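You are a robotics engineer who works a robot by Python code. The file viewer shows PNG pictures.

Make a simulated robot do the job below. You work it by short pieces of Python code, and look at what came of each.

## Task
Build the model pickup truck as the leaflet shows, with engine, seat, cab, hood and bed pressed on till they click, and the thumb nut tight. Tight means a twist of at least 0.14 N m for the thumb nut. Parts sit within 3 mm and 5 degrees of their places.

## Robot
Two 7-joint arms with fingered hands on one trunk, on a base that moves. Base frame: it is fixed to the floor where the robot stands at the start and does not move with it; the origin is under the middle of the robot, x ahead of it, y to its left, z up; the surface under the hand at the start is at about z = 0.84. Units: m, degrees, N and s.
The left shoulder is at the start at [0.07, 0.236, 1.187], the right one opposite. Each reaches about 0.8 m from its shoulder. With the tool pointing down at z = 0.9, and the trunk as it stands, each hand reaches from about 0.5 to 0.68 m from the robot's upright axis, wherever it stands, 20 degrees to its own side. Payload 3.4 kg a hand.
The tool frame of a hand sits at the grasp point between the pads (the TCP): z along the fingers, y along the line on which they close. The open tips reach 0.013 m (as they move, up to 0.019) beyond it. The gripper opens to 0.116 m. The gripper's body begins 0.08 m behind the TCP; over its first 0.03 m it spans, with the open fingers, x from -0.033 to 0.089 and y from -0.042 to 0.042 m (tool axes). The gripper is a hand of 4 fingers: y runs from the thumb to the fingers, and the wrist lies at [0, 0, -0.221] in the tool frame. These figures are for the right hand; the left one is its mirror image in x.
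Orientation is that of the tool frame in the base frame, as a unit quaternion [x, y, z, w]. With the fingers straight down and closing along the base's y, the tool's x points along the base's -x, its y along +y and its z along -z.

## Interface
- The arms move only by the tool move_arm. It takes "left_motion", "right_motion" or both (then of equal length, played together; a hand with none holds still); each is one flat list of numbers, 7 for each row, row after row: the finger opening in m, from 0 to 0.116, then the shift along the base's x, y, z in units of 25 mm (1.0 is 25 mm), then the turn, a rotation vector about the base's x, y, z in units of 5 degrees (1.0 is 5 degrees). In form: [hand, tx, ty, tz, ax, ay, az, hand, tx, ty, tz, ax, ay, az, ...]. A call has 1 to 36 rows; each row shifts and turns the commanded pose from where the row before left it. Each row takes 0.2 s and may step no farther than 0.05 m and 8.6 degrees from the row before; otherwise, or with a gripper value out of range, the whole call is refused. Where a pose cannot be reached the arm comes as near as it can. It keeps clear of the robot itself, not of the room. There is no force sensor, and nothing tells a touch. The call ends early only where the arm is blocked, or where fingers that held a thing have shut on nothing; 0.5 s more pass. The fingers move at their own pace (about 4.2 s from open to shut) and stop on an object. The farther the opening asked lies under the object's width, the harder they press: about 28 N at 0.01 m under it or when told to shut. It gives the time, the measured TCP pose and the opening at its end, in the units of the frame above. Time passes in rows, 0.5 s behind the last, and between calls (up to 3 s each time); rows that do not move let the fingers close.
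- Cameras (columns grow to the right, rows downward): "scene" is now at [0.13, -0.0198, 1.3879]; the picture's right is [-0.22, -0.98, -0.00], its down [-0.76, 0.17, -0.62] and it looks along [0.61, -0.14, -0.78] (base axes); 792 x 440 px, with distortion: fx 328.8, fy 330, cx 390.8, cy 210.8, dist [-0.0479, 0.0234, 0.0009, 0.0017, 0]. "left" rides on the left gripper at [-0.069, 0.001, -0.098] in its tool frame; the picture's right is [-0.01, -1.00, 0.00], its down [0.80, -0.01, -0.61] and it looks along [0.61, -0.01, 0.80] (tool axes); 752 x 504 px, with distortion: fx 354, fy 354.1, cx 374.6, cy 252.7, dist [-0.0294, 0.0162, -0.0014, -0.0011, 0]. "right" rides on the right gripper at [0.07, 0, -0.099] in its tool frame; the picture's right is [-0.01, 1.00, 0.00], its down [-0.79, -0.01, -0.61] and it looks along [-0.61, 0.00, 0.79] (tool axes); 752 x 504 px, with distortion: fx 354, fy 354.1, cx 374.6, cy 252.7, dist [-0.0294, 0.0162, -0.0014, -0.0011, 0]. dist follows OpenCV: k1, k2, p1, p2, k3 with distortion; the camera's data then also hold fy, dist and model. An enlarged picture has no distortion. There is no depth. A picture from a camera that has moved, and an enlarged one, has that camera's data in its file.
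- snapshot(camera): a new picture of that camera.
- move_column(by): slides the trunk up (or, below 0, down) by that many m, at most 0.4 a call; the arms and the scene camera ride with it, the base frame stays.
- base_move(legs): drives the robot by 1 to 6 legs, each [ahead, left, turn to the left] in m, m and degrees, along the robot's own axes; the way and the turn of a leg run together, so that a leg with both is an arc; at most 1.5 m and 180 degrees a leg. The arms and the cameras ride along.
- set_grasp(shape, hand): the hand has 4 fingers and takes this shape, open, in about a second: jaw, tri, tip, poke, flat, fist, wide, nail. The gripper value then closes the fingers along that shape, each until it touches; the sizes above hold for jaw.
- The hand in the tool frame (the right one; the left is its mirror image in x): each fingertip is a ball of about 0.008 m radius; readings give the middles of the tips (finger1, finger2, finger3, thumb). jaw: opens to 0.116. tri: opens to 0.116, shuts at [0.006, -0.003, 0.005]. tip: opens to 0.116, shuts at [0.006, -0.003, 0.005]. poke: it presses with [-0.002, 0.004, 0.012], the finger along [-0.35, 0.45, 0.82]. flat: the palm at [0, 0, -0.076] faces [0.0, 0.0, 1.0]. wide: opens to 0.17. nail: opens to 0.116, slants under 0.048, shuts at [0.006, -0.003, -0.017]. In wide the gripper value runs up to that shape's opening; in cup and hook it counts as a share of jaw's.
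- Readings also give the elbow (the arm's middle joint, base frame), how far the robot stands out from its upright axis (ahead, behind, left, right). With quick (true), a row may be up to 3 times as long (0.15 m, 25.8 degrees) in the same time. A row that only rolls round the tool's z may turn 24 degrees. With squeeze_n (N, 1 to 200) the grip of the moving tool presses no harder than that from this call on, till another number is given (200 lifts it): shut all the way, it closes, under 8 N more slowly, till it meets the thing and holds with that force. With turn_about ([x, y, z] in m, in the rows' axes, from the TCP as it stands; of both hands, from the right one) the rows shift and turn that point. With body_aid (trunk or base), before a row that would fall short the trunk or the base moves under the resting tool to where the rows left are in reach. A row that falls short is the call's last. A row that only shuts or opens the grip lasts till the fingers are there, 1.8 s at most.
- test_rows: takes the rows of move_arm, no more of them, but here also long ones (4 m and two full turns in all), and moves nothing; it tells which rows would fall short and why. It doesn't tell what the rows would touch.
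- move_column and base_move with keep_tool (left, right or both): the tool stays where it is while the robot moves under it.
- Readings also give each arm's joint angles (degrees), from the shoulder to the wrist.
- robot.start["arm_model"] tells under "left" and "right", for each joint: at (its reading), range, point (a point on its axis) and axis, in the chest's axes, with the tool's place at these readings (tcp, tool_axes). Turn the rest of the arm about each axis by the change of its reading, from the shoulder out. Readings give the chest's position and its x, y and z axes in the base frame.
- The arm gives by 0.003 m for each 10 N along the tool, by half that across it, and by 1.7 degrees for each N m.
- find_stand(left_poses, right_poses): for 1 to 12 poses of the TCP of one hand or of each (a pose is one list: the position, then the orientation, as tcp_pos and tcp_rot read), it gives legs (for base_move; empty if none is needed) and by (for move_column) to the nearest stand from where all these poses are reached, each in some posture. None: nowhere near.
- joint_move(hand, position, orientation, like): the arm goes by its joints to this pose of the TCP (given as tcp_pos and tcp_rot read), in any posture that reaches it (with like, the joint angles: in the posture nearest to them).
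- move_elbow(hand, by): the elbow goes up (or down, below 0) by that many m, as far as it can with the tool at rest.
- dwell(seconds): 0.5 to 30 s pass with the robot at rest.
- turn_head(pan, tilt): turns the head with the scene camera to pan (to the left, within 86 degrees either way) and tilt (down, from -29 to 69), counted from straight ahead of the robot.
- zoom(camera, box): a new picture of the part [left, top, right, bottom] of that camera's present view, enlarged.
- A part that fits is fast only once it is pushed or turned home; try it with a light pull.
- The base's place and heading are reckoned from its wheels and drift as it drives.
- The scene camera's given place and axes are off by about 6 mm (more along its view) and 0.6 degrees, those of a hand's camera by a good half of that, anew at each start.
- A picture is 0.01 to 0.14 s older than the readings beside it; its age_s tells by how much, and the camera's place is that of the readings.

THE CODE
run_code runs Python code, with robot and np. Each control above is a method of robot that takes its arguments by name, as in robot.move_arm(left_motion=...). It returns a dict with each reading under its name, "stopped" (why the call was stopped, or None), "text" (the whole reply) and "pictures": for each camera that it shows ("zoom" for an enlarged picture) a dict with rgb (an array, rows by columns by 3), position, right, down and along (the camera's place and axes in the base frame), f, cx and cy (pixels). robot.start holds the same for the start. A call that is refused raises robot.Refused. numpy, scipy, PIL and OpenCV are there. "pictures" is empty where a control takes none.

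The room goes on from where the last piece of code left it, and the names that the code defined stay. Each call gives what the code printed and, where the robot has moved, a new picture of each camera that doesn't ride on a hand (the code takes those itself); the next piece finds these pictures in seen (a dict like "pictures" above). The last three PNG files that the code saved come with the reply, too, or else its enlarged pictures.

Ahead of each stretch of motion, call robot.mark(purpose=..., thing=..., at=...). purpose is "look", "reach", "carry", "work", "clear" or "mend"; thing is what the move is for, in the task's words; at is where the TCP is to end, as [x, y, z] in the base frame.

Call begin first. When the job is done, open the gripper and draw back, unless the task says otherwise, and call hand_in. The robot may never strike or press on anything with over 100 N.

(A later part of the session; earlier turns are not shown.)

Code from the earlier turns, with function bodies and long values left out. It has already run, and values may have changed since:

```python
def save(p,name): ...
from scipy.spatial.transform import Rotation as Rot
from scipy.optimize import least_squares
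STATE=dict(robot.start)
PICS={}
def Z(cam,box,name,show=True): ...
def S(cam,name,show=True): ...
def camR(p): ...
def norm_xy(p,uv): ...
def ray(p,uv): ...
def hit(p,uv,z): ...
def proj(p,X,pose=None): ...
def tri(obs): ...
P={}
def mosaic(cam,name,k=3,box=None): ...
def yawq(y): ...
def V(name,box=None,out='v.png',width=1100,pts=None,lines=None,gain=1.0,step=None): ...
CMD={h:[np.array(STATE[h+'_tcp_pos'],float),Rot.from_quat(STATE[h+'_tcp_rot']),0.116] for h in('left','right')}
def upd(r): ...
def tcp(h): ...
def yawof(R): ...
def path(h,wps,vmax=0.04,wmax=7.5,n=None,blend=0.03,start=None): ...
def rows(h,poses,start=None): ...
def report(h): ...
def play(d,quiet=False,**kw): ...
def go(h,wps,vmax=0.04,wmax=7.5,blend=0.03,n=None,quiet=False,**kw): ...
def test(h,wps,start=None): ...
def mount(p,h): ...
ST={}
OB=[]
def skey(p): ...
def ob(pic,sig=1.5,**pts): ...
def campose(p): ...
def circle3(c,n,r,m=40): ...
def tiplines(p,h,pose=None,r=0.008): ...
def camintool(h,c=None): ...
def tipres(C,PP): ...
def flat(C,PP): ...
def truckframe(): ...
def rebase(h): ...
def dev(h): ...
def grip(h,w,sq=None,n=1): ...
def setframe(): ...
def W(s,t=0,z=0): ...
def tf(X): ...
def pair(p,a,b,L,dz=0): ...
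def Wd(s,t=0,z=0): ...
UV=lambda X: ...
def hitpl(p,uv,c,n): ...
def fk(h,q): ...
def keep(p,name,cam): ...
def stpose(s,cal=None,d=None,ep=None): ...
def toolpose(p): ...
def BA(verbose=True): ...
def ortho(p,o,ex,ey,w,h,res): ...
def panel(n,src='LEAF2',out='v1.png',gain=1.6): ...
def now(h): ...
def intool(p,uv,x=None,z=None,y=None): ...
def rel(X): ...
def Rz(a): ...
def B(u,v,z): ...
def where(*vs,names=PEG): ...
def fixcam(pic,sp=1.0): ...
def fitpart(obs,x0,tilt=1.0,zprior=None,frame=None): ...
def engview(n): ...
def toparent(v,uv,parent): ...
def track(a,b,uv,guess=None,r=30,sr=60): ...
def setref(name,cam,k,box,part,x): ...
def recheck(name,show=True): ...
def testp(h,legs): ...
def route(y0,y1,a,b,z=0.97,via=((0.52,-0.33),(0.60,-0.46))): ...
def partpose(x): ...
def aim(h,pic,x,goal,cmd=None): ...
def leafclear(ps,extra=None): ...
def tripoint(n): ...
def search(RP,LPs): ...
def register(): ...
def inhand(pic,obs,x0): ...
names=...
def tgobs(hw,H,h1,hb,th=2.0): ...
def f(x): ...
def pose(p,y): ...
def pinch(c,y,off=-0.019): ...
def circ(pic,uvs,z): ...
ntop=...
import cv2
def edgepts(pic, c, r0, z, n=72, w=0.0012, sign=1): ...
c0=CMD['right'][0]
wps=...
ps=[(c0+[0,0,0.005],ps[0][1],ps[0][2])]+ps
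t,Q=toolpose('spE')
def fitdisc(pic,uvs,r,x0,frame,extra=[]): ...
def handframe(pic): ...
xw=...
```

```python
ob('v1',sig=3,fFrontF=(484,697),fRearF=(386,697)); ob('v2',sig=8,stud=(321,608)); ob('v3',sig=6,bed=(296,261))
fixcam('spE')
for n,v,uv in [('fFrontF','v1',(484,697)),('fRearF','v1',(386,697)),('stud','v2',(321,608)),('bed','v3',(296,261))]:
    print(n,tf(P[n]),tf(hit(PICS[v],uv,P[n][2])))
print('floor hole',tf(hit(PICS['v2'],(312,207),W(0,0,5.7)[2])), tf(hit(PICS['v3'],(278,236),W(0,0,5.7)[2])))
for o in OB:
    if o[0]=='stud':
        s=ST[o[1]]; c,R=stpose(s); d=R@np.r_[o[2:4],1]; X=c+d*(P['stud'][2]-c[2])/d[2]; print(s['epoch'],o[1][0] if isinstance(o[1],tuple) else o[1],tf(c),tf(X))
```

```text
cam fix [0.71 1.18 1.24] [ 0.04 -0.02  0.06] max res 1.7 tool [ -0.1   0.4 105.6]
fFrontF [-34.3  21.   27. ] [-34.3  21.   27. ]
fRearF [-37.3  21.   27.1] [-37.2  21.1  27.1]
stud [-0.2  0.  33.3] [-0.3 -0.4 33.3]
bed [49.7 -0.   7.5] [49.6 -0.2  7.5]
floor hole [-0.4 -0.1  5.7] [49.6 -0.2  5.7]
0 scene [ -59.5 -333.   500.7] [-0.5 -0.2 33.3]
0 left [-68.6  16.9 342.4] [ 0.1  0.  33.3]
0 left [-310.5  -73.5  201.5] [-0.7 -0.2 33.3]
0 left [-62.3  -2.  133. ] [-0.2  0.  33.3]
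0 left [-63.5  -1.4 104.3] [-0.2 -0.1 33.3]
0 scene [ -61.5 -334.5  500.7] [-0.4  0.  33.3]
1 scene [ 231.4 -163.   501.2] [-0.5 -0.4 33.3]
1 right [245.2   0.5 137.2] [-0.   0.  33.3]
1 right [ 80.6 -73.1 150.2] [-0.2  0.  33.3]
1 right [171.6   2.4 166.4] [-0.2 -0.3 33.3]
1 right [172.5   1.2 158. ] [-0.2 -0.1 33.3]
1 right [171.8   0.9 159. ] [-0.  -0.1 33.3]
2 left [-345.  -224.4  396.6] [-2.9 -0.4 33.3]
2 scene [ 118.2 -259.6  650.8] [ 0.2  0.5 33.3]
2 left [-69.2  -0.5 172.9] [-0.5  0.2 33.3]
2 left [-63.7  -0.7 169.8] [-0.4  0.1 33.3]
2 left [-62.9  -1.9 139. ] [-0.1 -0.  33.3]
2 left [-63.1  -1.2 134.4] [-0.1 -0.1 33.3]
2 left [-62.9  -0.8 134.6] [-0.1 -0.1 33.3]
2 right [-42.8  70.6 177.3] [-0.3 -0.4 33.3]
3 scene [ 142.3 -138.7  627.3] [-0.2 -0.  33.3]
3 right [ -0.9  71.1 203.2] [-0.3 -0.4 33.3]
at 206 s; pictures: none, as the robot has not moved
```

```python
P['stud']=W(-0.25,-0.15,33.8)
PICS['spE1']=PICS['v1']
t,Q=toolpose('spE'); wc=handframe('spE')(*xw[:3])
g=CMD['right'][0]+(W(-0.25,-0.15,54.5)-wc)
go('right',[(g,None,None)],vmax=0.014)
dev('right')
mosaic('right','spF',4,[170,40,600,320]); t,Q=toolpose('spF'); print(tf(t))
V('spF',None,'v1.png',1300,gain=1.4,pts=[proj(PICS['spF'],P[n]) for n in names])
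mosaic('scene','sSp',6,[320,195,400,265]); V('sSp',None,'v2.png',900,gain=1.4,pts=[proj(PICS['sSp'],P[n]) for n in names])
```

```text
right tcp [ 0.4535 -0.137   0.9406] yaw -189.76 err mm [-0.1 -0.1  0.1] deg [-0.22  0.13  0.24] w 0.0211 stopped None t 207.8
right at [ 0.4538 -0.1373  0.941 ] dev mm [ 0.2  -0.37  0.45] deg [-0.11 -0.03  0.26]
[ 0.3  0.  54.3]
at 208 s; pictures: scene, v1.png, v2.png
```

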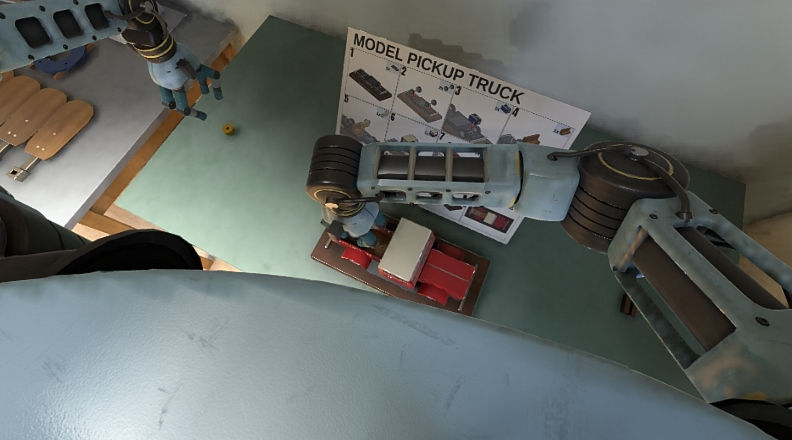

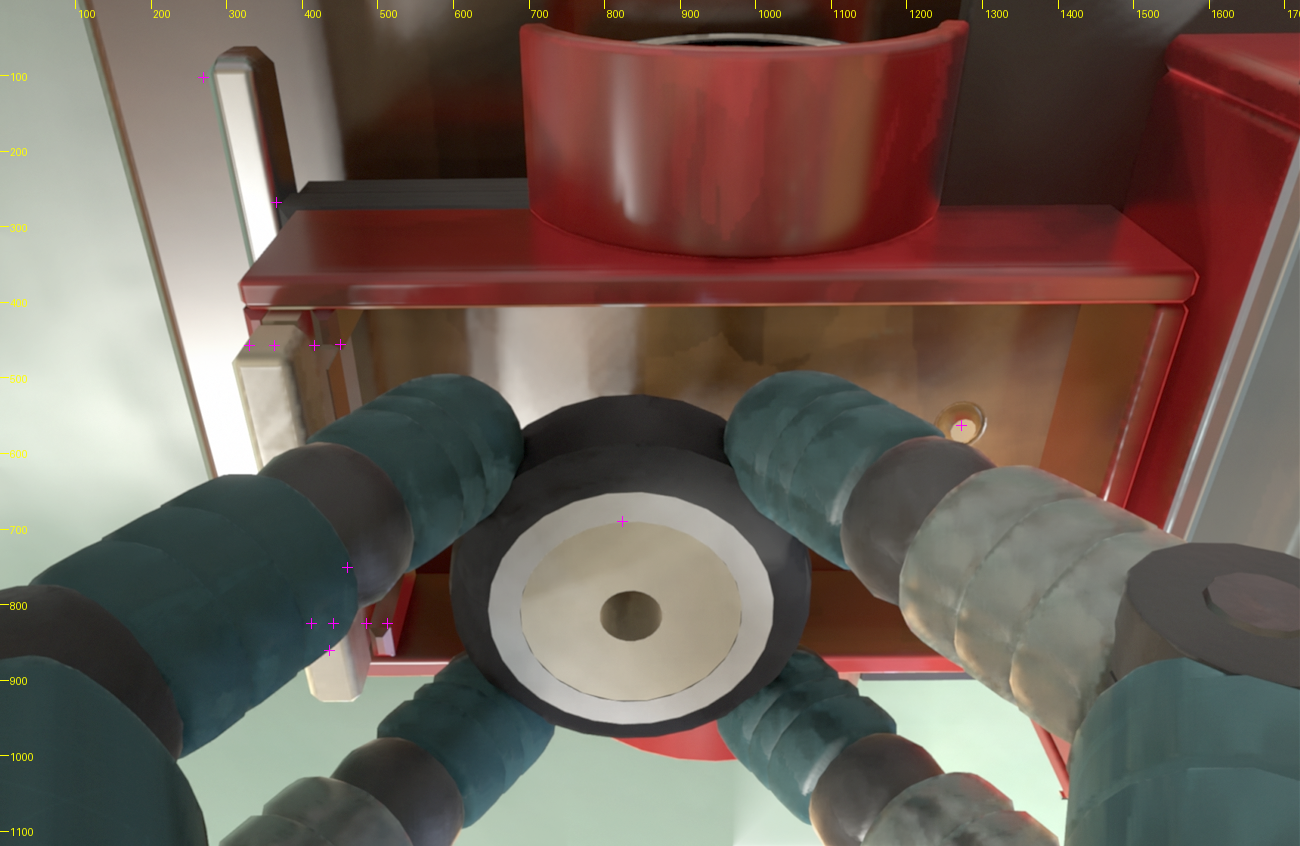

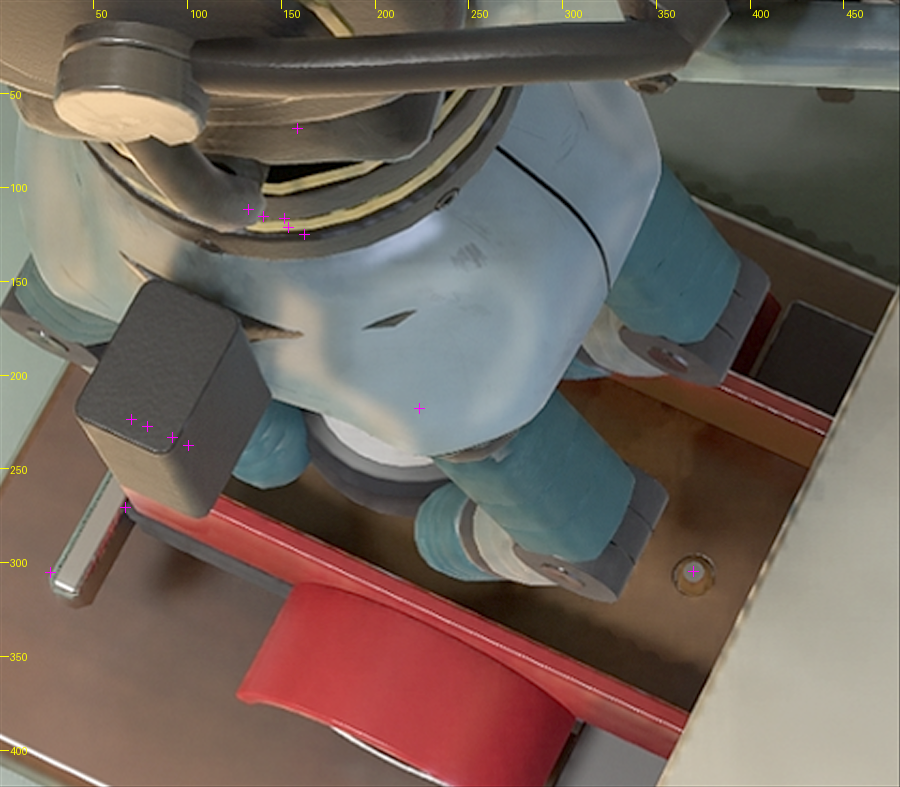

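```python
V('spF',[380,380,520,500],'v1.png',700,gain=1.6,pts=[proj(PICS['spF'],P[n]) for n in names])
V('spF',[460,780,580,900],'v2.png',600,gain=1.8,pts=[proj(PICS['spF'],P[n]) for n in names])
V('spF',[1220,515,1330,605],'v3.png',660,gain=1.2,pts=[proj(PICS['spF'],P[n]) for n in names])
```

```text
at 208 s; pictures: v1.png, v2.png, v3.png
```

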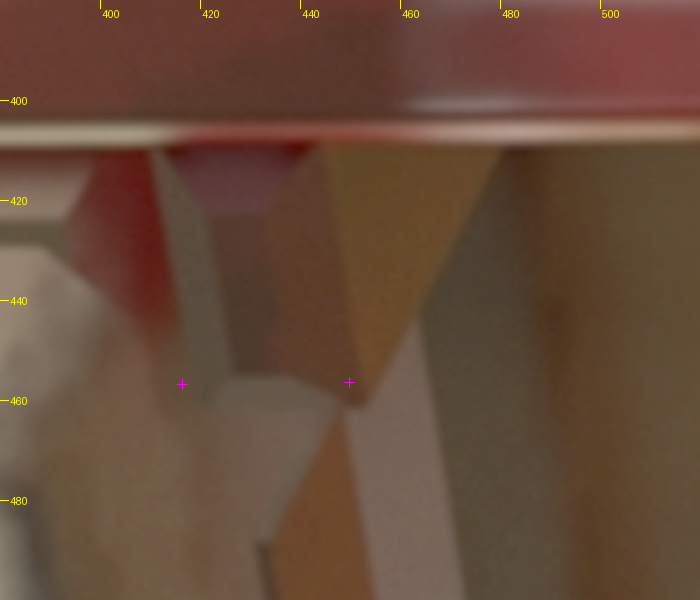

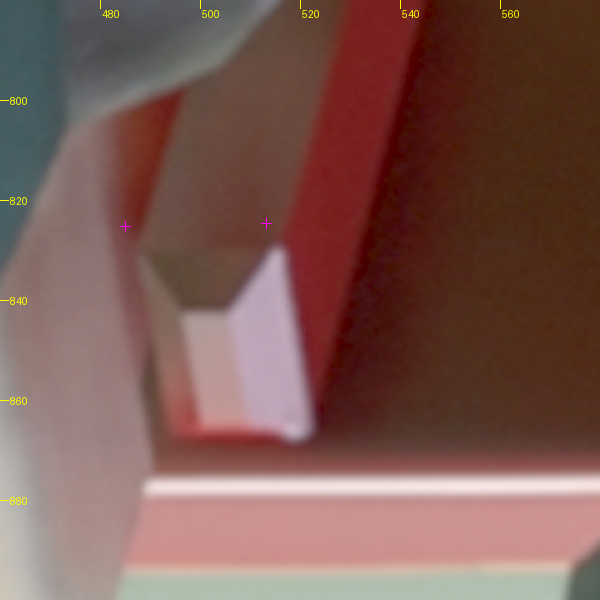

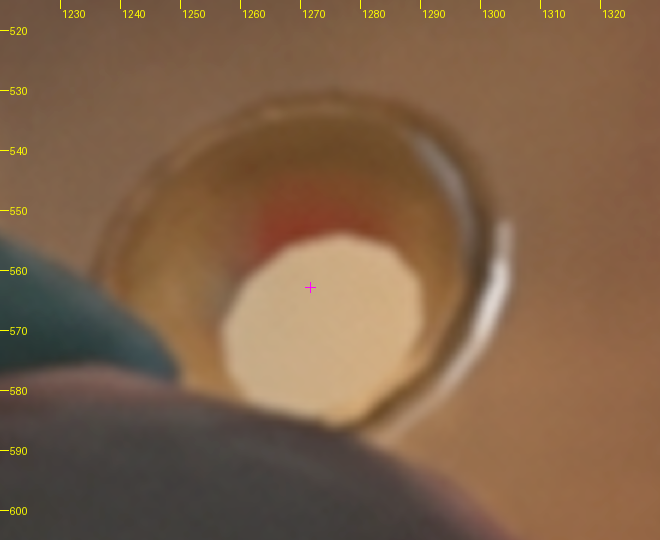

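```python
P['bed']=W(49.6,-0.15,7.6)
ob('v1',sig=4,fFrontF=(364,407)); ob('v2',sig=4,fFrontN=(284,247),fRearN=(140,250)); ob('v3',sig=5,bed=(323,329))
fixcam('spF')
fr=handframe('spF'); c=fr(*xw[:3]); e=edgepts('spF',c,0.01592,c[2],w=0.001); xw=fitdisc('spF',e,0.015925,xw,fr)
wc=fr(*xw[:3]); t,Q=toolpose('spF'); print('top',tf(wc),'bottom',tf(wc+Q[:,2]*0.0173))
```

```text
cam fix [ 0.39  0.23 -0.37] [ 0.02 -0.02  0.01] max res 0.9 tool [-0.   0.4 53.9]
disc [-0.   -0.19  0.39  0.09  0.2 ] +- [0.04 0.01 0.06 0.08 0.08] rms mm 0.03
top [ 0.2  0.4 54.3] bottom [ 0.2  0.4 37. ]
at 208 s; pictures: none, as the robot has not moved
```

```python
c0=CMD['right'][0]; R=CMD['right'][1]; w=CMD['right'][2]
play({'right':[(c0+Wd(-0.45,-0.55,-dz),R,w) for dz in (1,3,5.5,8)]})
dev('right'); print(STATE['right_fingertips'])
mosaic('right','spG',4,[170,40,600,320])
fr=handframe('spG'); c=fr(*xw[:3]); e=edgepts('spG',c,0.01592,c[2],w=0.002); xw=fitdisc('spG',e,0.015925,xw,fr)
V('spG',None,'v1.png',1100,gain=1.4,pts=[proj(PICS['spG'],P[n]) for n in names])
```

```text
right tcp [ 0.453  -0.1371  0.9328] yaw -189.76 err mm [-0.1 -0.7  0.3] deg [-0.23  0.02  0.24] w 0.0211 stopped None t 209.0
right at [ 0.453  -0.1374  0.9328] dev mm [-0.06 -1.    0.32] deg [-0.11 -0.    0.26]
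[[0.0188, 0.0183, 0.005], [-0.0184, 0.0188, 0.0041], [-0.0187, -0.0171, 0.004], [0.0175, -0.0187, 0.0041]]
disc [-0.   -0.19  0.39  0.07  0.19] +- [0.04 0.01 0.06 0.08 0.08] rms mm 0.031
at 209 s; pictures: scene, v1.png
```

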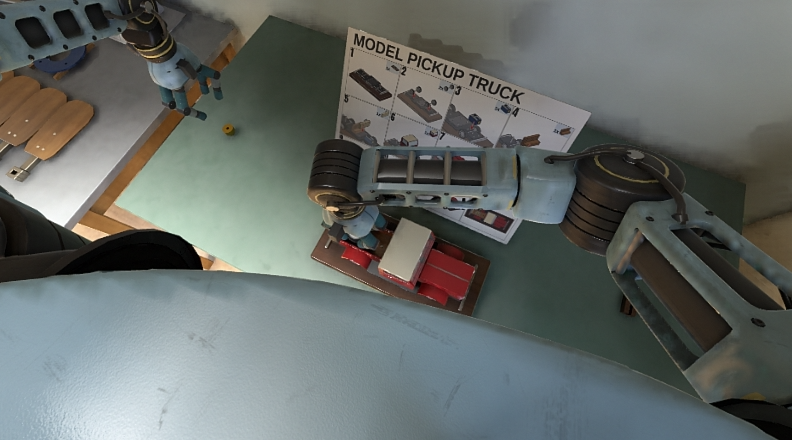

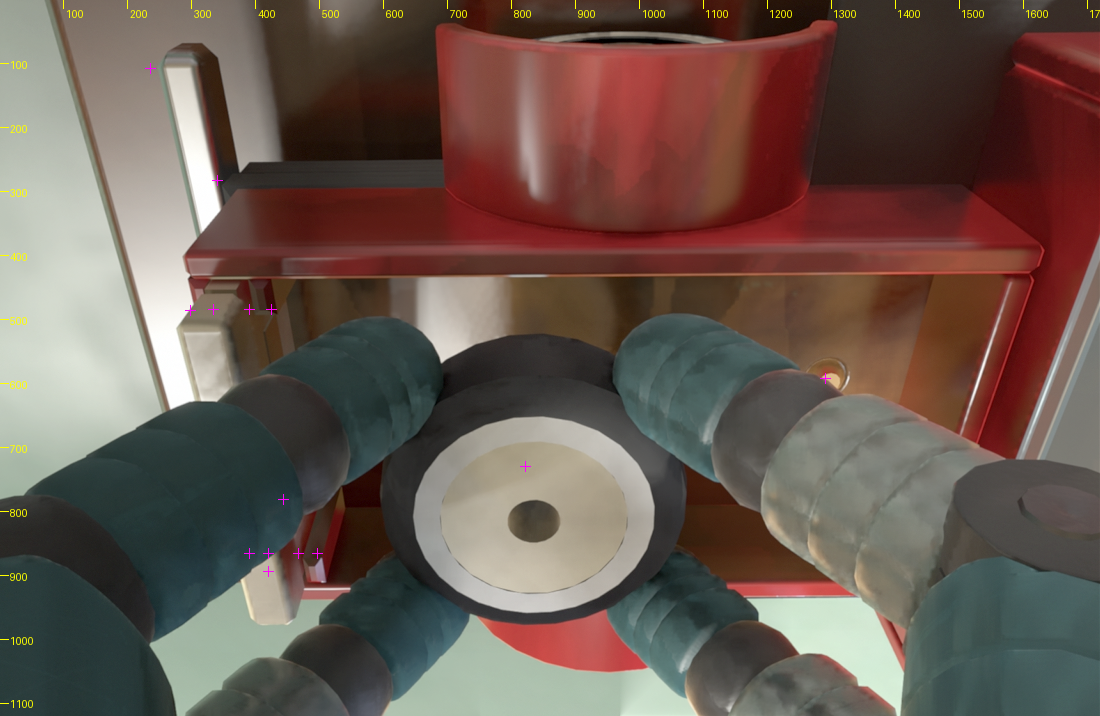

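```python
c0=CMD['right'][0]
play({'right':[(c0+Wd(-0.2,0,-dz),R,w) for dz in (2,5.5,9,10.7)]})
dev('right'); print(STATE['right_fingertips'])
mosaic('right','spH',4,[170,40,600,320])
fr=handframe('spH'); c=fr(*xw[:3]); e=edgepts('spH',c,0.01592,c[2],w=0.002); xw=fitdisc('spH',e,0.015925,xw,fr)
V('spH',None,'v1.png',1100,gain=1.4,pts=[proj(PICS['spH'],P[n]) for n in names])
mosaic('scene','sSp2',6,[320,195,400,265]); V('sSp2',None,'v2.png',900,gain=1.4)
```

```text
right tcp [ 0.4542 -0.1368  0.9227] yaw -189.76 err mm [ 1.1 -0.6  0.9] deg [-0.22  0.13  0.24] w 0.0211 stopped None t 210.2
right at [ 0.4537 -0.1374  0.9227] dev mm [ 0.57 -1.16  0.9 ] deg [-0.14 -0.02  0.22]
[[0.0188, 0.0183, 0.005], [-0.0184, 0.0188, 0.0041], [-0.0187, -0.0171, 0.004], [0.0175, -0.0187, 0.0041]]
disc [ 0.   -0.2   0.39  0.09  0.21] +- [0.04 0.01 0.06 0.08 0.08] rms mm 0.032
at 210 s; pictures: scene, v1.png, v2.png
```

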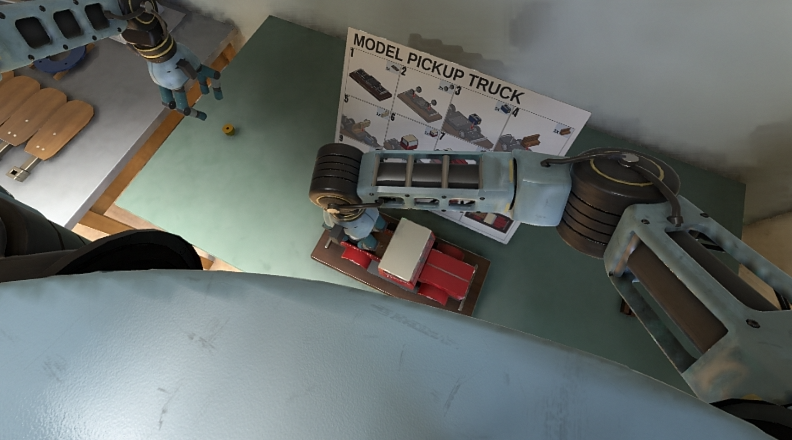

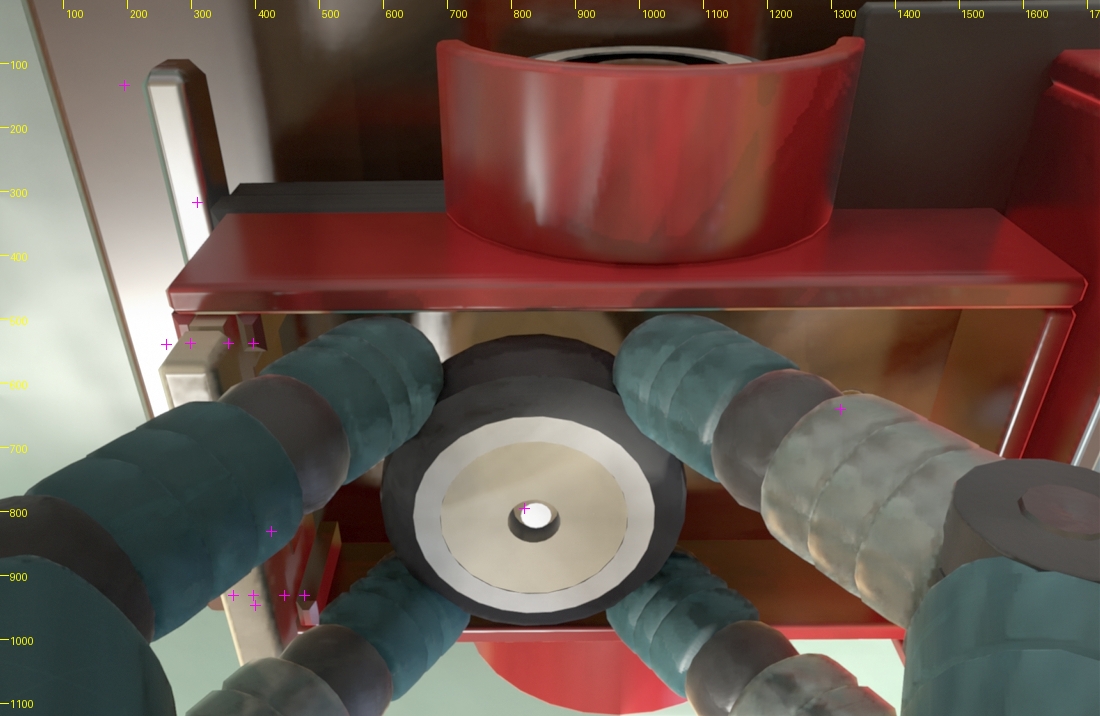

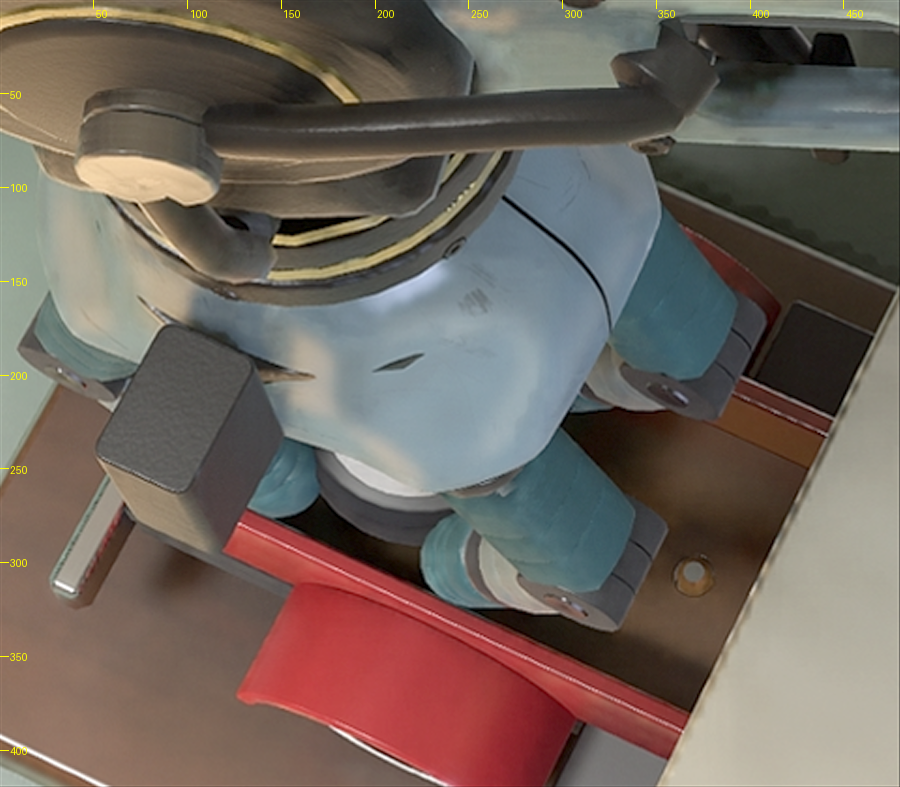

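```python
robot.mark(purpose='clear',thing='spare wheel',at=list(map(float,W(330,60,110))))
grip('right',0.030)
mosaic('right','spI',4,[170,40,600,320])
V('spI',None,'v1.png',1100,gain=1.4)
```

```text
right tcp [ 0.4538 -0.1362  0.923 ] yaw -189.87 err mm [0.7 0.  1.2] deg [-0.11  0.01  0.13] w 0.0287 stopped None t 211.4
[[0.0188, 0.0228, 0.0048], [-0.0199, 0.022, 0.0045], [-0.019, -0.0218, 0.004], [0.0193, -0.0235, 0.0049]]
at 211 s; pictures: scene, v1.png
```

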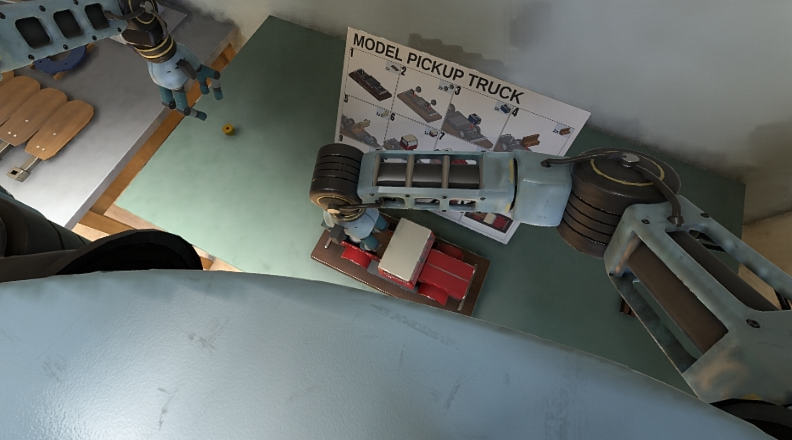

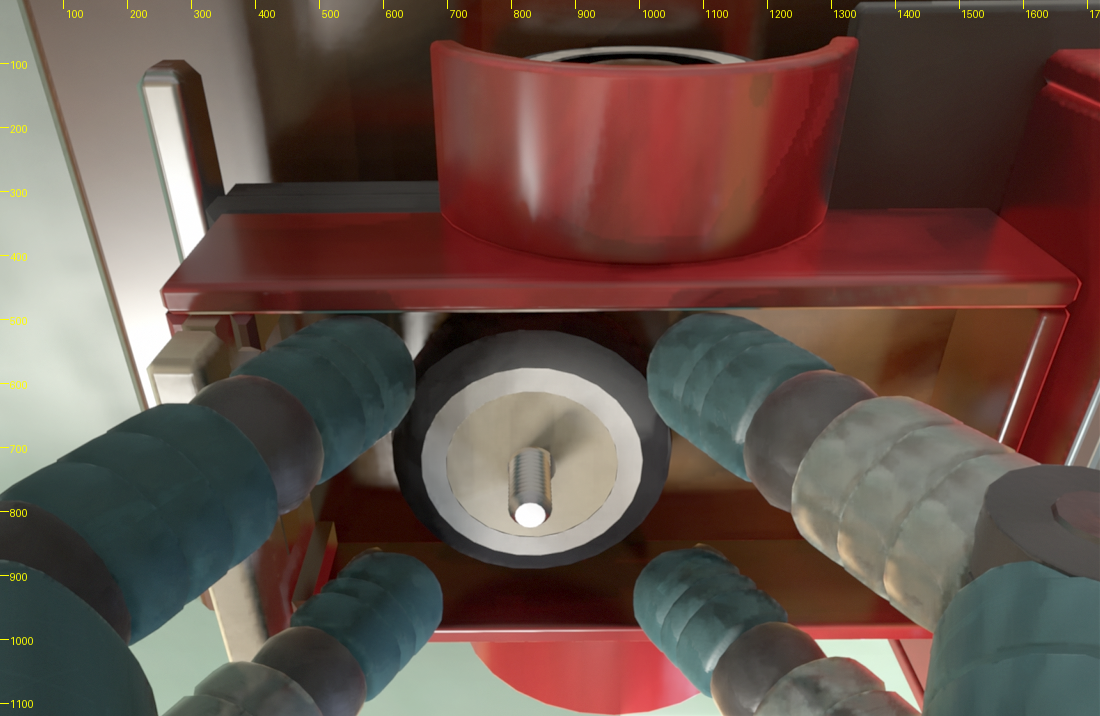

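```python
fr=handframe('spI'); c=hit(PICS['v1'],(531,463),W(0,0,23)[2]); 
for it in range(2):
    e=edgepts('spI',c,0.01592,c[2],w=0.0015); c,r_,_=circ('spI',e,c[2])
xs=fitdisc('spI',e,0.015925,[0,0,-12,0,0],fr); print('wheel top',tf(fr(*xs[:3])),'tool',tf(toolpose('spI')[0]))
t,Q=toolpose('nutB'); nc,_,_=circ('nutV',ntop,0.860); P['nut']=nc
def nutang(pic,uvs,c):
    a=np.array([np.arctan2(*(hit(PICS[pic],uv,c[2])-c)[[1,0]]) for uv in uvs]); return np.degrees(np.angle(np.exp(12j*a).mean())/12)
a=nutang('nutV',ntop,nc); print('corner angle',a,'tool yaw',yawof(Rot.from_matrix(Q)))
yn=a+15+30*np.round((80-a-15)/30); print('yaw',yn)
Rn=yawq(yn); gl=CMD['left'][0]+(pinch(nc+[0,0,0.012],yn)-t)
robot.mark(purpose='reach',thing='thumb nut',at=list(map(float,pinch(nc,yn))))
cr=CMD['right'][0]
pr=path('right',[(cr+[0,0,0.045],None,None),(W(20,0,115),yawq(160),0.05),(W(190,0,118),yawq(80),None)],0.035,8,blend=0.025)
pl=path('left',[(gl+[0,0,0.03],Rn,None),(gl,Rn,None)],0.03,7.5,n=len(pr),blend=0.02)
print(len(pr),leafclear(pr).min())
tx=robot.test_rows(right_motion=rows('right',pr),left_motion=rows('left',pl))['text']; print(tx[:300])
print(np.array([tf(q[0]) for q in pr]))
```

```text
disc [ -0.17  -0.02 -13.13  -0.01   0.03] +- [0.04 0.01 0.07 0.09 0.09] rms mm 0.03
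wheel top [ 0.3 -0.7 22.6] tool [ 0.3 -0.5 35.8]
corner angle 2.7267208441987862 tool yaw 79.7424102665619
yaw 77.72672084419878
15 115.0
every row is in reach
left fingertips at the last pose, as now bent (base frame): [[0.607, 0.258, 0.867], [0.599, 0.22, 0.867], [0.653, 0.209, 0.867], [0.661, 0.245, 0.868]]
right fingertips at the last pose, as now bent (base frame): [[0.396, -0.34, 1.0], [0.402, -0.302, 1.001], [0.446, -0.31, 1.00
[[ -0.9  -1.1  47.9]
 [  0.3  -1.   73.3]
 [ 11.3  -0.5 100.1]
 [ 25.4  -0.1 112.2]
 [ 43.7  -0.  115.4]
 [ 59.6  -0.  115.7]
 [ 75.5  -0.  116. ]
 [ 91.4  -0.  116.3]
 [107.3   0.  116.5]
 [123.2   0.  116.8]
 [139.1  -0.  117.1]
 [155.   -0.  117.4]
 [170.9  -0.  117.7]
 [183.6  -0.  117.9]
 [190.   -0.  118. ]]
at 211 s; pictures: scene
```

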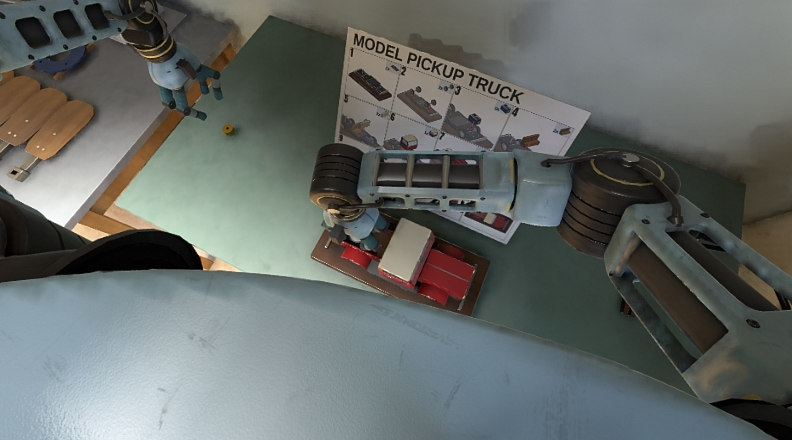

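```python
S('right','Rfull'); S('left','Lfull')
V('Rfull',None,'v1.png',752); V('Lfull',None,'v2.png',752)
```

```text
at 211 s; pictures: Lfull.png, v1.png, v2.png
```

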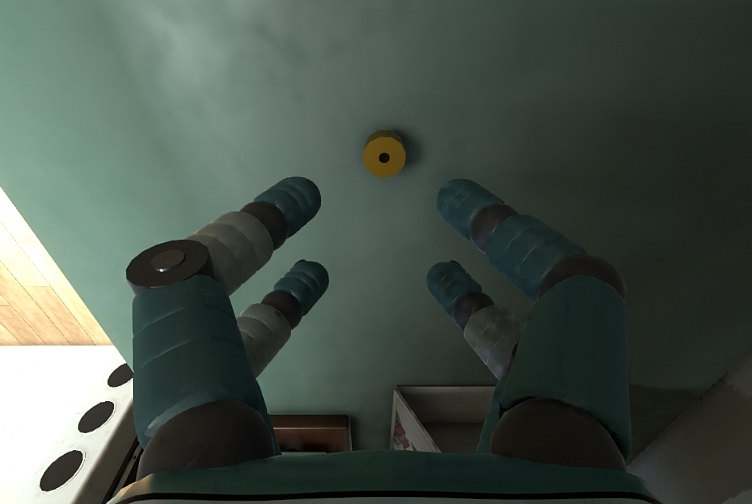

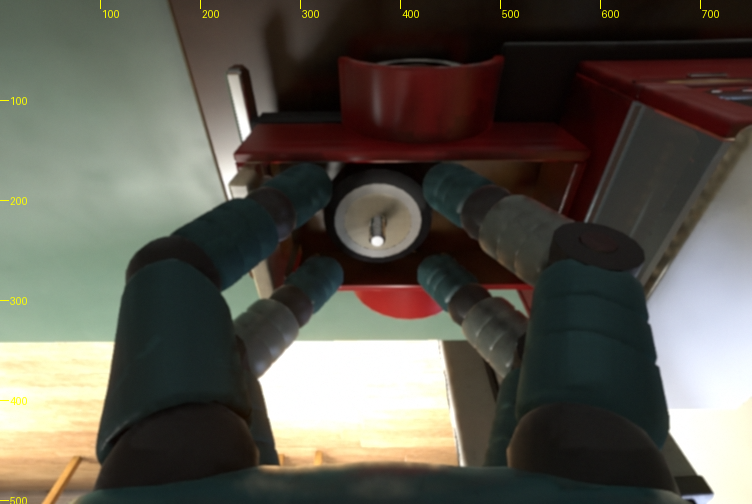

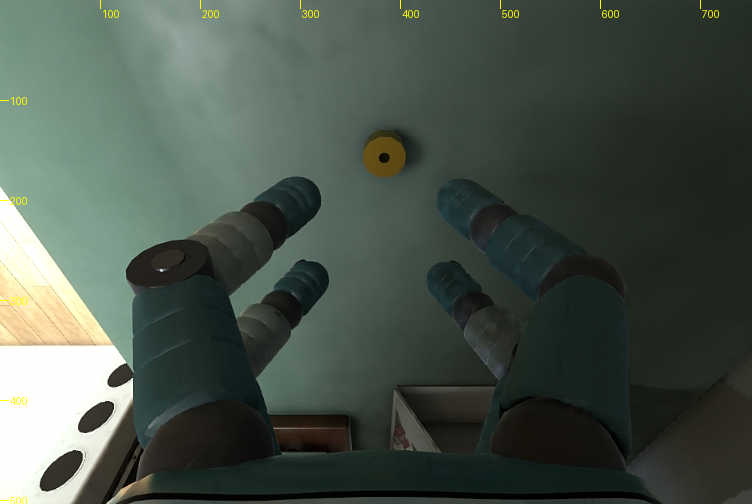

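```python
robot.mark(purpose='reach',thing='thumb nut',at=list(map(float,pinch(nc,yn))))
play({'right':pr,'left':pl})
dev('left'); print(STATE['left_fingertips'],STATE['right_joint angles'],STATE['left_joint angles'],STATE['right_elbow'])
mosaic('left','nutC',6,[295,110,465,250]); t,Q=toolpose('nutC'); print(t)
V('nutC',None,'v1.png',1020,gain=1.5)
mosaic('right','rv0',6,[320,320,430,420]); V('rv0',None,'v2.png',900,gain=1.4,pts=[proj(PICS['rv0'],P[n]) for n in names])
```

```text
right tcp [ 0.4215 -0.3248  1.006 ] yaw 80.18 err mm [ 0.2 -0.3  1. ] deg [ 0.31 -0.19  0.18] w 0.0494 stopped None t 215.7
left tcp [0.6299 0.2337 0.8712] yaw 77.57 err mm [-0.6 -0.3 -0.9] deg [ 0.14 -0.18 -0.16] w 0.0401 stopped None t 215.7
left at [0.6308 0.2334 0.8714] dev mm [ 0.27 -0.55 -0.72] deg [ 0.06 -0.09  0.01]
[[-0.0188, 0.0283, 0.0051], [0.0192, 0.0277, 0.0059], [0.0195, -0.0292, 0.0039], [-0.0182, -0.0283, 0.0042]] [50.9, 31.0, -84.9, 135.3, -125.3, 101.6, 108.7] [69.7, 62.6, -109.9, 61.8, -79.5, 52.1, -14.9] [0.4431, -0.6273, 1.18]
[0.6316 0.2331 0.8716]
at 216 s; pictures: scene, v1.png, v2.png
```

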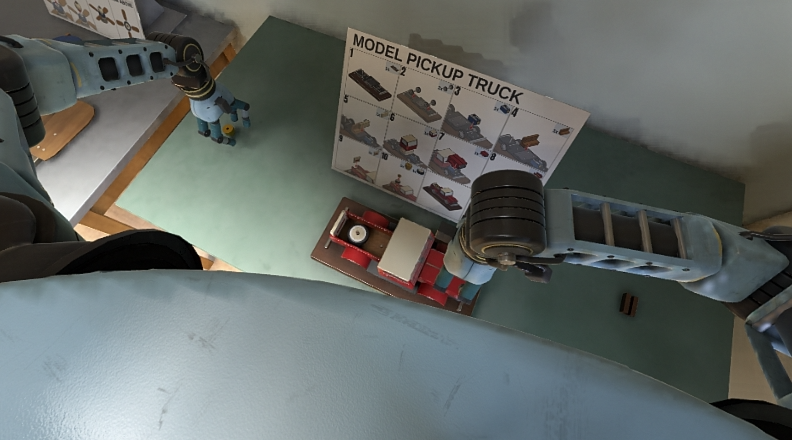

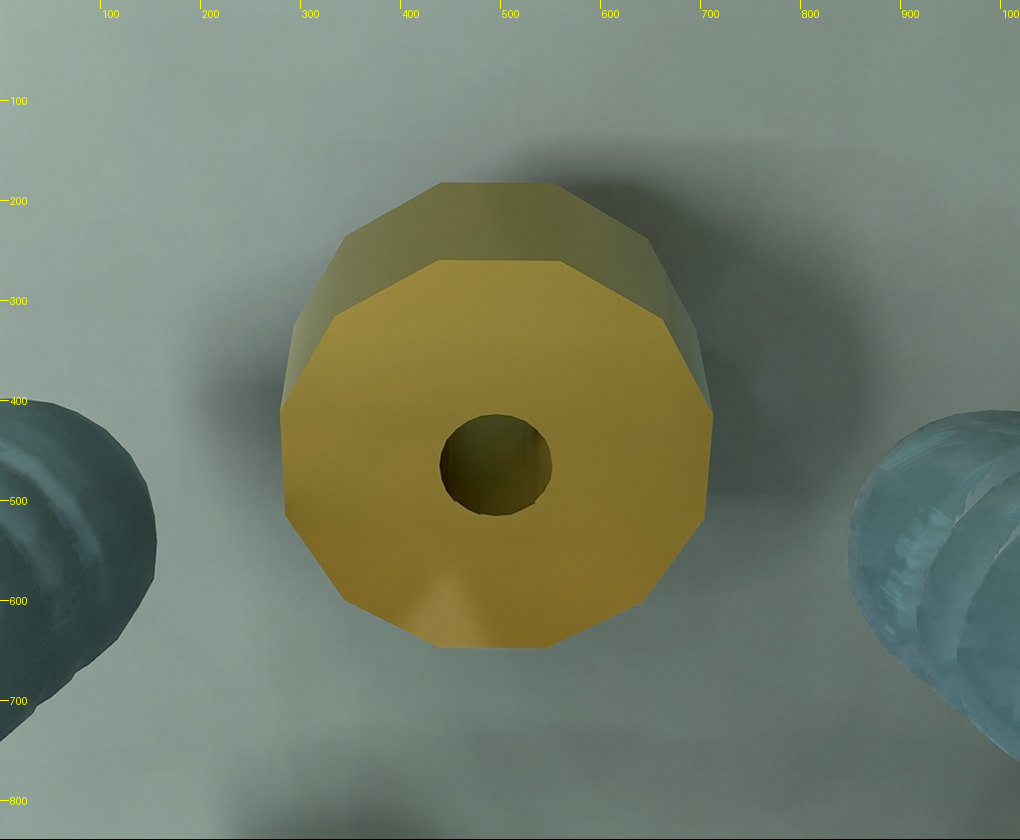

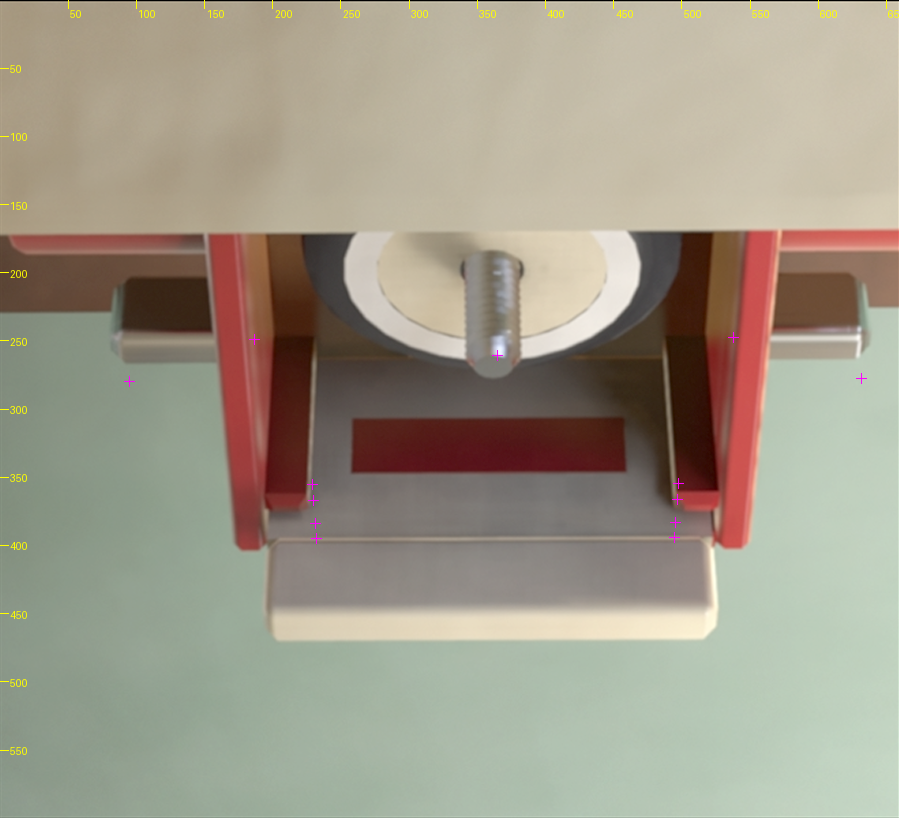

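```python
PICS['nutV2']=PICS['v1']; PICS['rv0V']=PICS['v2']
ob('rv0V',sig=1.5,stud=(493,365),fFrontF=(305,494),fFrontN=(676,492)) if proj(PICS['rv0V'],P['fFrontF'])[0]<400 else ob('rv0V',sig=1.5,stud=(493,365),fFrontN=(305,494),fFrontF=(676,492))
fixcam('rv0')
n2=[(439,260),(560,261),(662,318),(713,415),(704,519),(643,602),(547,648),(440,647),(345,600),(285,515),(280,411),(335,316)]
nb2=[(441,182),(553,183),(647,238),(346,236),(695,328),(294,325)]
for z in (0.858,0.859,0.860,0.861):
    a=circ('nutV',ntop,z); b=circ('nutV2',n2,z); print(z,round(a[1]*2e3,2),round(b[1]*2e3,2),(b[0]-a[0])*1e3,rel(b[0]))
for z in (0.846,0.847,0.848): b=circ('nutV2',nb2,z); print(z,round(b[1]*2e3,2),rel(b[0]))
c,_,_=circ('nutV2',n2,0.86); print(nutang('nutV2',n2,c), yawof(Rot.from_matrix(Q)))
print([rel(hit(PICS['nutV2'],uv,t[2]-0.005)) for uv in [(157,545),(848,555)]])
mosaic('scene','sNut',6,[205,110,255,150]); V('sNut',None,'v1.png',900,gain=1.3)
```

```text
cam fix [-0.44  0.08 -0.92] [-0.03  0.02  0.02] max res 1.6 tool [190.5   1.3 119. ]
0.858 26.37 26.61 [ 1.0293 -0.5002  0.    ] [-18.3   0.3  13.6]
0.859 26.24 26.38 [ 1.0849 -0.4092  0.    ] [-18.9   0.3  12.6]
0.86 26.11 26.15 [ 1.1405 -0.3182  0.    ] [-19.4   0.3  11.6]
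0.861 25.98 25.93 [ 1.1961 -0.2271  0.    ] [-19.9   0.3  10.6]
0.846 26.52 [-18.5   0.3  25.6]
0.847 26.31 [-19.    0.3  24.6]
0.848 26.11 [-19.4   0.3  23.6]
2.6868923313262076 77.736449260587
[array([-17.6,  19.7,   5. ]), array([-17.2, -19.9,   5.1])]
at 216 s; pictures: v1.png
```

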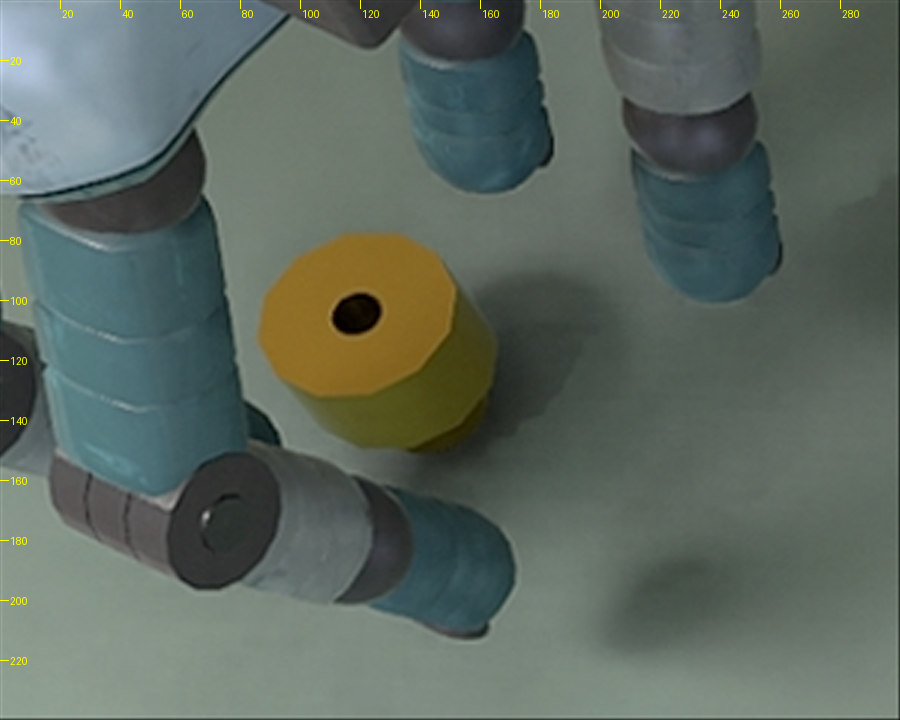

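```python
nc,_,_=circ('nutV2',n2,0.8604); P['nut']=nc
g=CMD['left'][0]+(nc+[0,0,0.0005]-Q@np.array([-0.019,0,0])-t)
go('left',[(g,None,0.032)],vmax=0.007,squeeze_n=8)
grip('left',0.014,8)
dev('left')
from scipy.ndimage import map_coordinates
RN=13.025
def nutmodel(x):
    R=Rot.from_euler('xyz',[x[3],x[4],0],degrees=True)*Rot.from_euler('z',x[5],degrees=True); a=np.radians(np.arange(12)*30)
    return R.apply(np.c_[RN*np.cos(a),RN*np.sin(a),np.zeros(12)])+x[:3],R
mosaic('left','nutD',6,[295,120,465,300]); t,Q=toolpose('nutD'); print(t)
V('nutD',None,'v1.png',1020,gain=1.5)
```

```text
left tcp [0.6304 0.2342 0.8606] yaw 77.57 err mm [ 0.1 -0.4 -0.8] deg [ 0.07 -0.09 -0.16] w 0.032 stopped None t 216.9
left tcp [0.6305 0.2343 0.8604] yaw 77.57 err mm [ 0.2 -0.3 -1. ] deg [ 0.07 -0.09 -0.16] w 0.0206 stopped None t 218.2
[[-0.0187, 0.0169, 0.0036], [0.0193, 0.0071, 0.0006], [0.0194, -0.0073, 0.0006], [-0.0179, -0.0192, 0.0045]]
left at [0.6304 0.2339 0.8604] dev mm [ 0.08 -0.66 -1.03] deg [ 0.04 -0.1   0.1 ]
[0.6303 0.2336 0.8603]
at 218 s; pictures: scene, v1.png
```

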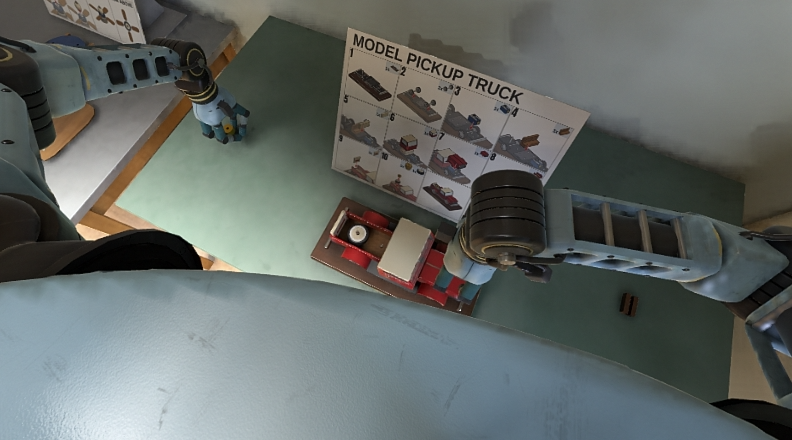

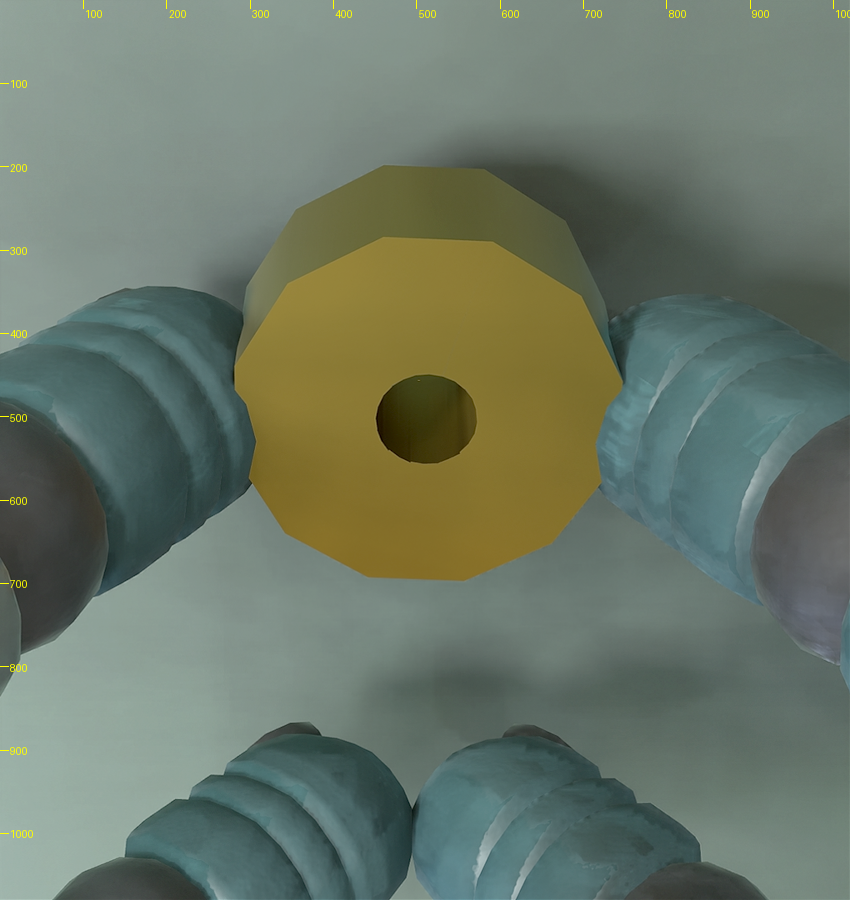

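```python
def projs(p,X):
    o,R=campose(p); c=(np.atleast_2d(X)-o)@R; return c[:,:2]/c[:,2:]*p['f']+[p['cx'],p['cy']]
print(projs(PICS['nutD'],P['nut']),proj(PICS['nutD'],P['nut']))
def fitnut(pic,x0,frame,show=None,ws=(14,6,3),tiltsig=3):
    p=PICS[pic]; im=cv2.GaussianBlur(p['rgb'].astype(np.float32),(0,0),1.0); Y=im[...,0]-im[...,2]
    O=frame(0,0,0); M=np.array([frame(*e)-O for e in np.eye(3)]); cam=np.linalg.solve(M.T,campose(p)[0]-O)
    a=np.radians(np.arange(13)*30); C=np.c_[RN*np.cos(a),RN*np.sin(a),np.zeros(13)]; m=[];tg=[];nn=[];kind=[]
    for i in range(12):
        n=(C[i]+C[i+1]); n/=np.linalg.norm(n)
        for s in np.linspace(0.15,0.85,6):
            for z,k in((0,0),(-12,1)): m.append(C[i]*(1-s)+C[i+1]*s+[0,0,z]); tg.append(C[i+1]-C[i]); nn.append(n); kind.append(k)
    for b in np.radians(np.arange(0,360,12)): n=np.array([np.cos(b),np.sin(b),0]); m.append(3.31*n); tg.append([-n[1],n[0],0]); nn.append(-n); kind.append(2)
    m,tg,nn,kind=map(np.array,(m,tg,nn,kind)); x=np.array(x0,float)
    def pr(x,m): return projs(p,O+(nutmodel(x)[1].apply(m)+x[:3])@M)
    for w in ws:
        R=nutmodel(x)[1]; vis=(kind!=1)|(((cam-R.apply(m)-x[:3])*R.apply(nn)).sum(1)>12)
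        u=pr(x,m); d=pr(x,m+0.01*tg)-u; N=np.c_[d[:,1],-d[:,0]]; N/=np.linalg.norm(N,axis=1)[:,None]; N*=np.sign(((pr(x,m+0.01*nn)-u)*N).sum(1))[:,None]
        s=np.arange(-w,w+.01,0.25); U=u[:,None]+s[None,:,None]*N[:,None]; v=map_coordinates(Y,[U[...,1],U[...,0]],order=1,mode='nearest'); g=-np.gradient(v,axis=1)*4
        i=g.argmax(1); ww=np.clip(g-0.5*g.max(1)[:,None],0,None)*(abs(np.arange(len(s))[None]-i[:,None])<10)+1e-9; sb=(ww*s).sum(1)/ww.sum(1); q=u+sb[:,None]*N; ok=vis&(g.max(1)>3)
        f=lambda x:np.r_[((pr(x,m[ok])-q[ok])*N[ok]).sum(1)/0.5,x[3:5]/tiltsig]
        r=least_squares(f,x,loss='cauchy',f_scale=max(1,w/4)); x=r.x
    e=np.abs(r.fun[:-2])*0.5; print('nut',x.round(2),'inliers',(e<1).sum(),'/',ok.sum(),'med px',np.median(e).round(2))
    if show: V(pic,None,show,900,gain=1.4,pts=list(pr(x,C[:12])))
    return x
xn=fitnut('nutD',[-19,0.5,0,0,0,13],handframe('nutD'),'v1.png')
c0=CMD['left'][0]; print(tf(c0))
Y0=164
wps=[(c0+[0,0,0.04],None,None),(pinch(W(-160,20,95),140),yawq(140),None),(pinch(W(-10,0,95),Y0),yawq(Y0),None),(pinch(W(0,0,80),Y0),yawq(Y0),None)]
ps=path('left',wps,0.036,7.5,blend=0.04); ps=[(c0+[0,0,0.005],CMD['left'][1],ps[0][2])]+ps
print(len(ps),leafclear([(a,b*Rot.from_euler('z',180,degrees=True),c) for a,b,c in ps]))
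print(robot.test_rows(left_motion=rows('left',ps))['text'][:500])
print(np.array([tf(q[0]) for q in ps]))
```

```text
[[522.6159 502.8784]] [522.6159 502.8784]
nut [-19.53   0.46   0.28  -0.26  -0.96  12.76] inliers 114 / 116 med px 0.15
[-396.7  109.5  -25.6]
17 [202. 204. 205. 188. 170. 155. 144. 131. 119. 111. 108. 106. 108. 116. 124. 128. 123.]
every row is in reach
left fingertips at the last pose, as now bent (base frame): [[0.449, -0.154, 0.963], [0.488, -0.155, 0.966], [0.492, -0.141, 0.966], [0.459, -0.121, 0.963]]
[[-396.7  109.5  -20.6]
 [-396.7  109.5  -11.7]
 [-391.9  108.    11.3]
 [-366.7  100.6   24.2]
 [-338.1   92.1   33.6]
 [-309.4   83.6   43. ]
 [-280.8   75.1   52.3]
 [-252.2   66.6   61.7]
 [-223.5   58.1   71.1]
 [-194.9   49.6   80.5]
 [-164.9   41.3   89.1]
 [-133.5   34.9   94. ]
 [-100.5   30.3   95. ]
 [ -66.    26.    95. ]
 [ -31.5   21.8   95. ]
 [  -6.    19.    91. ]
 [   2.    18.9   80. ]]
at 218 s; pictures: scene, v1.png
```

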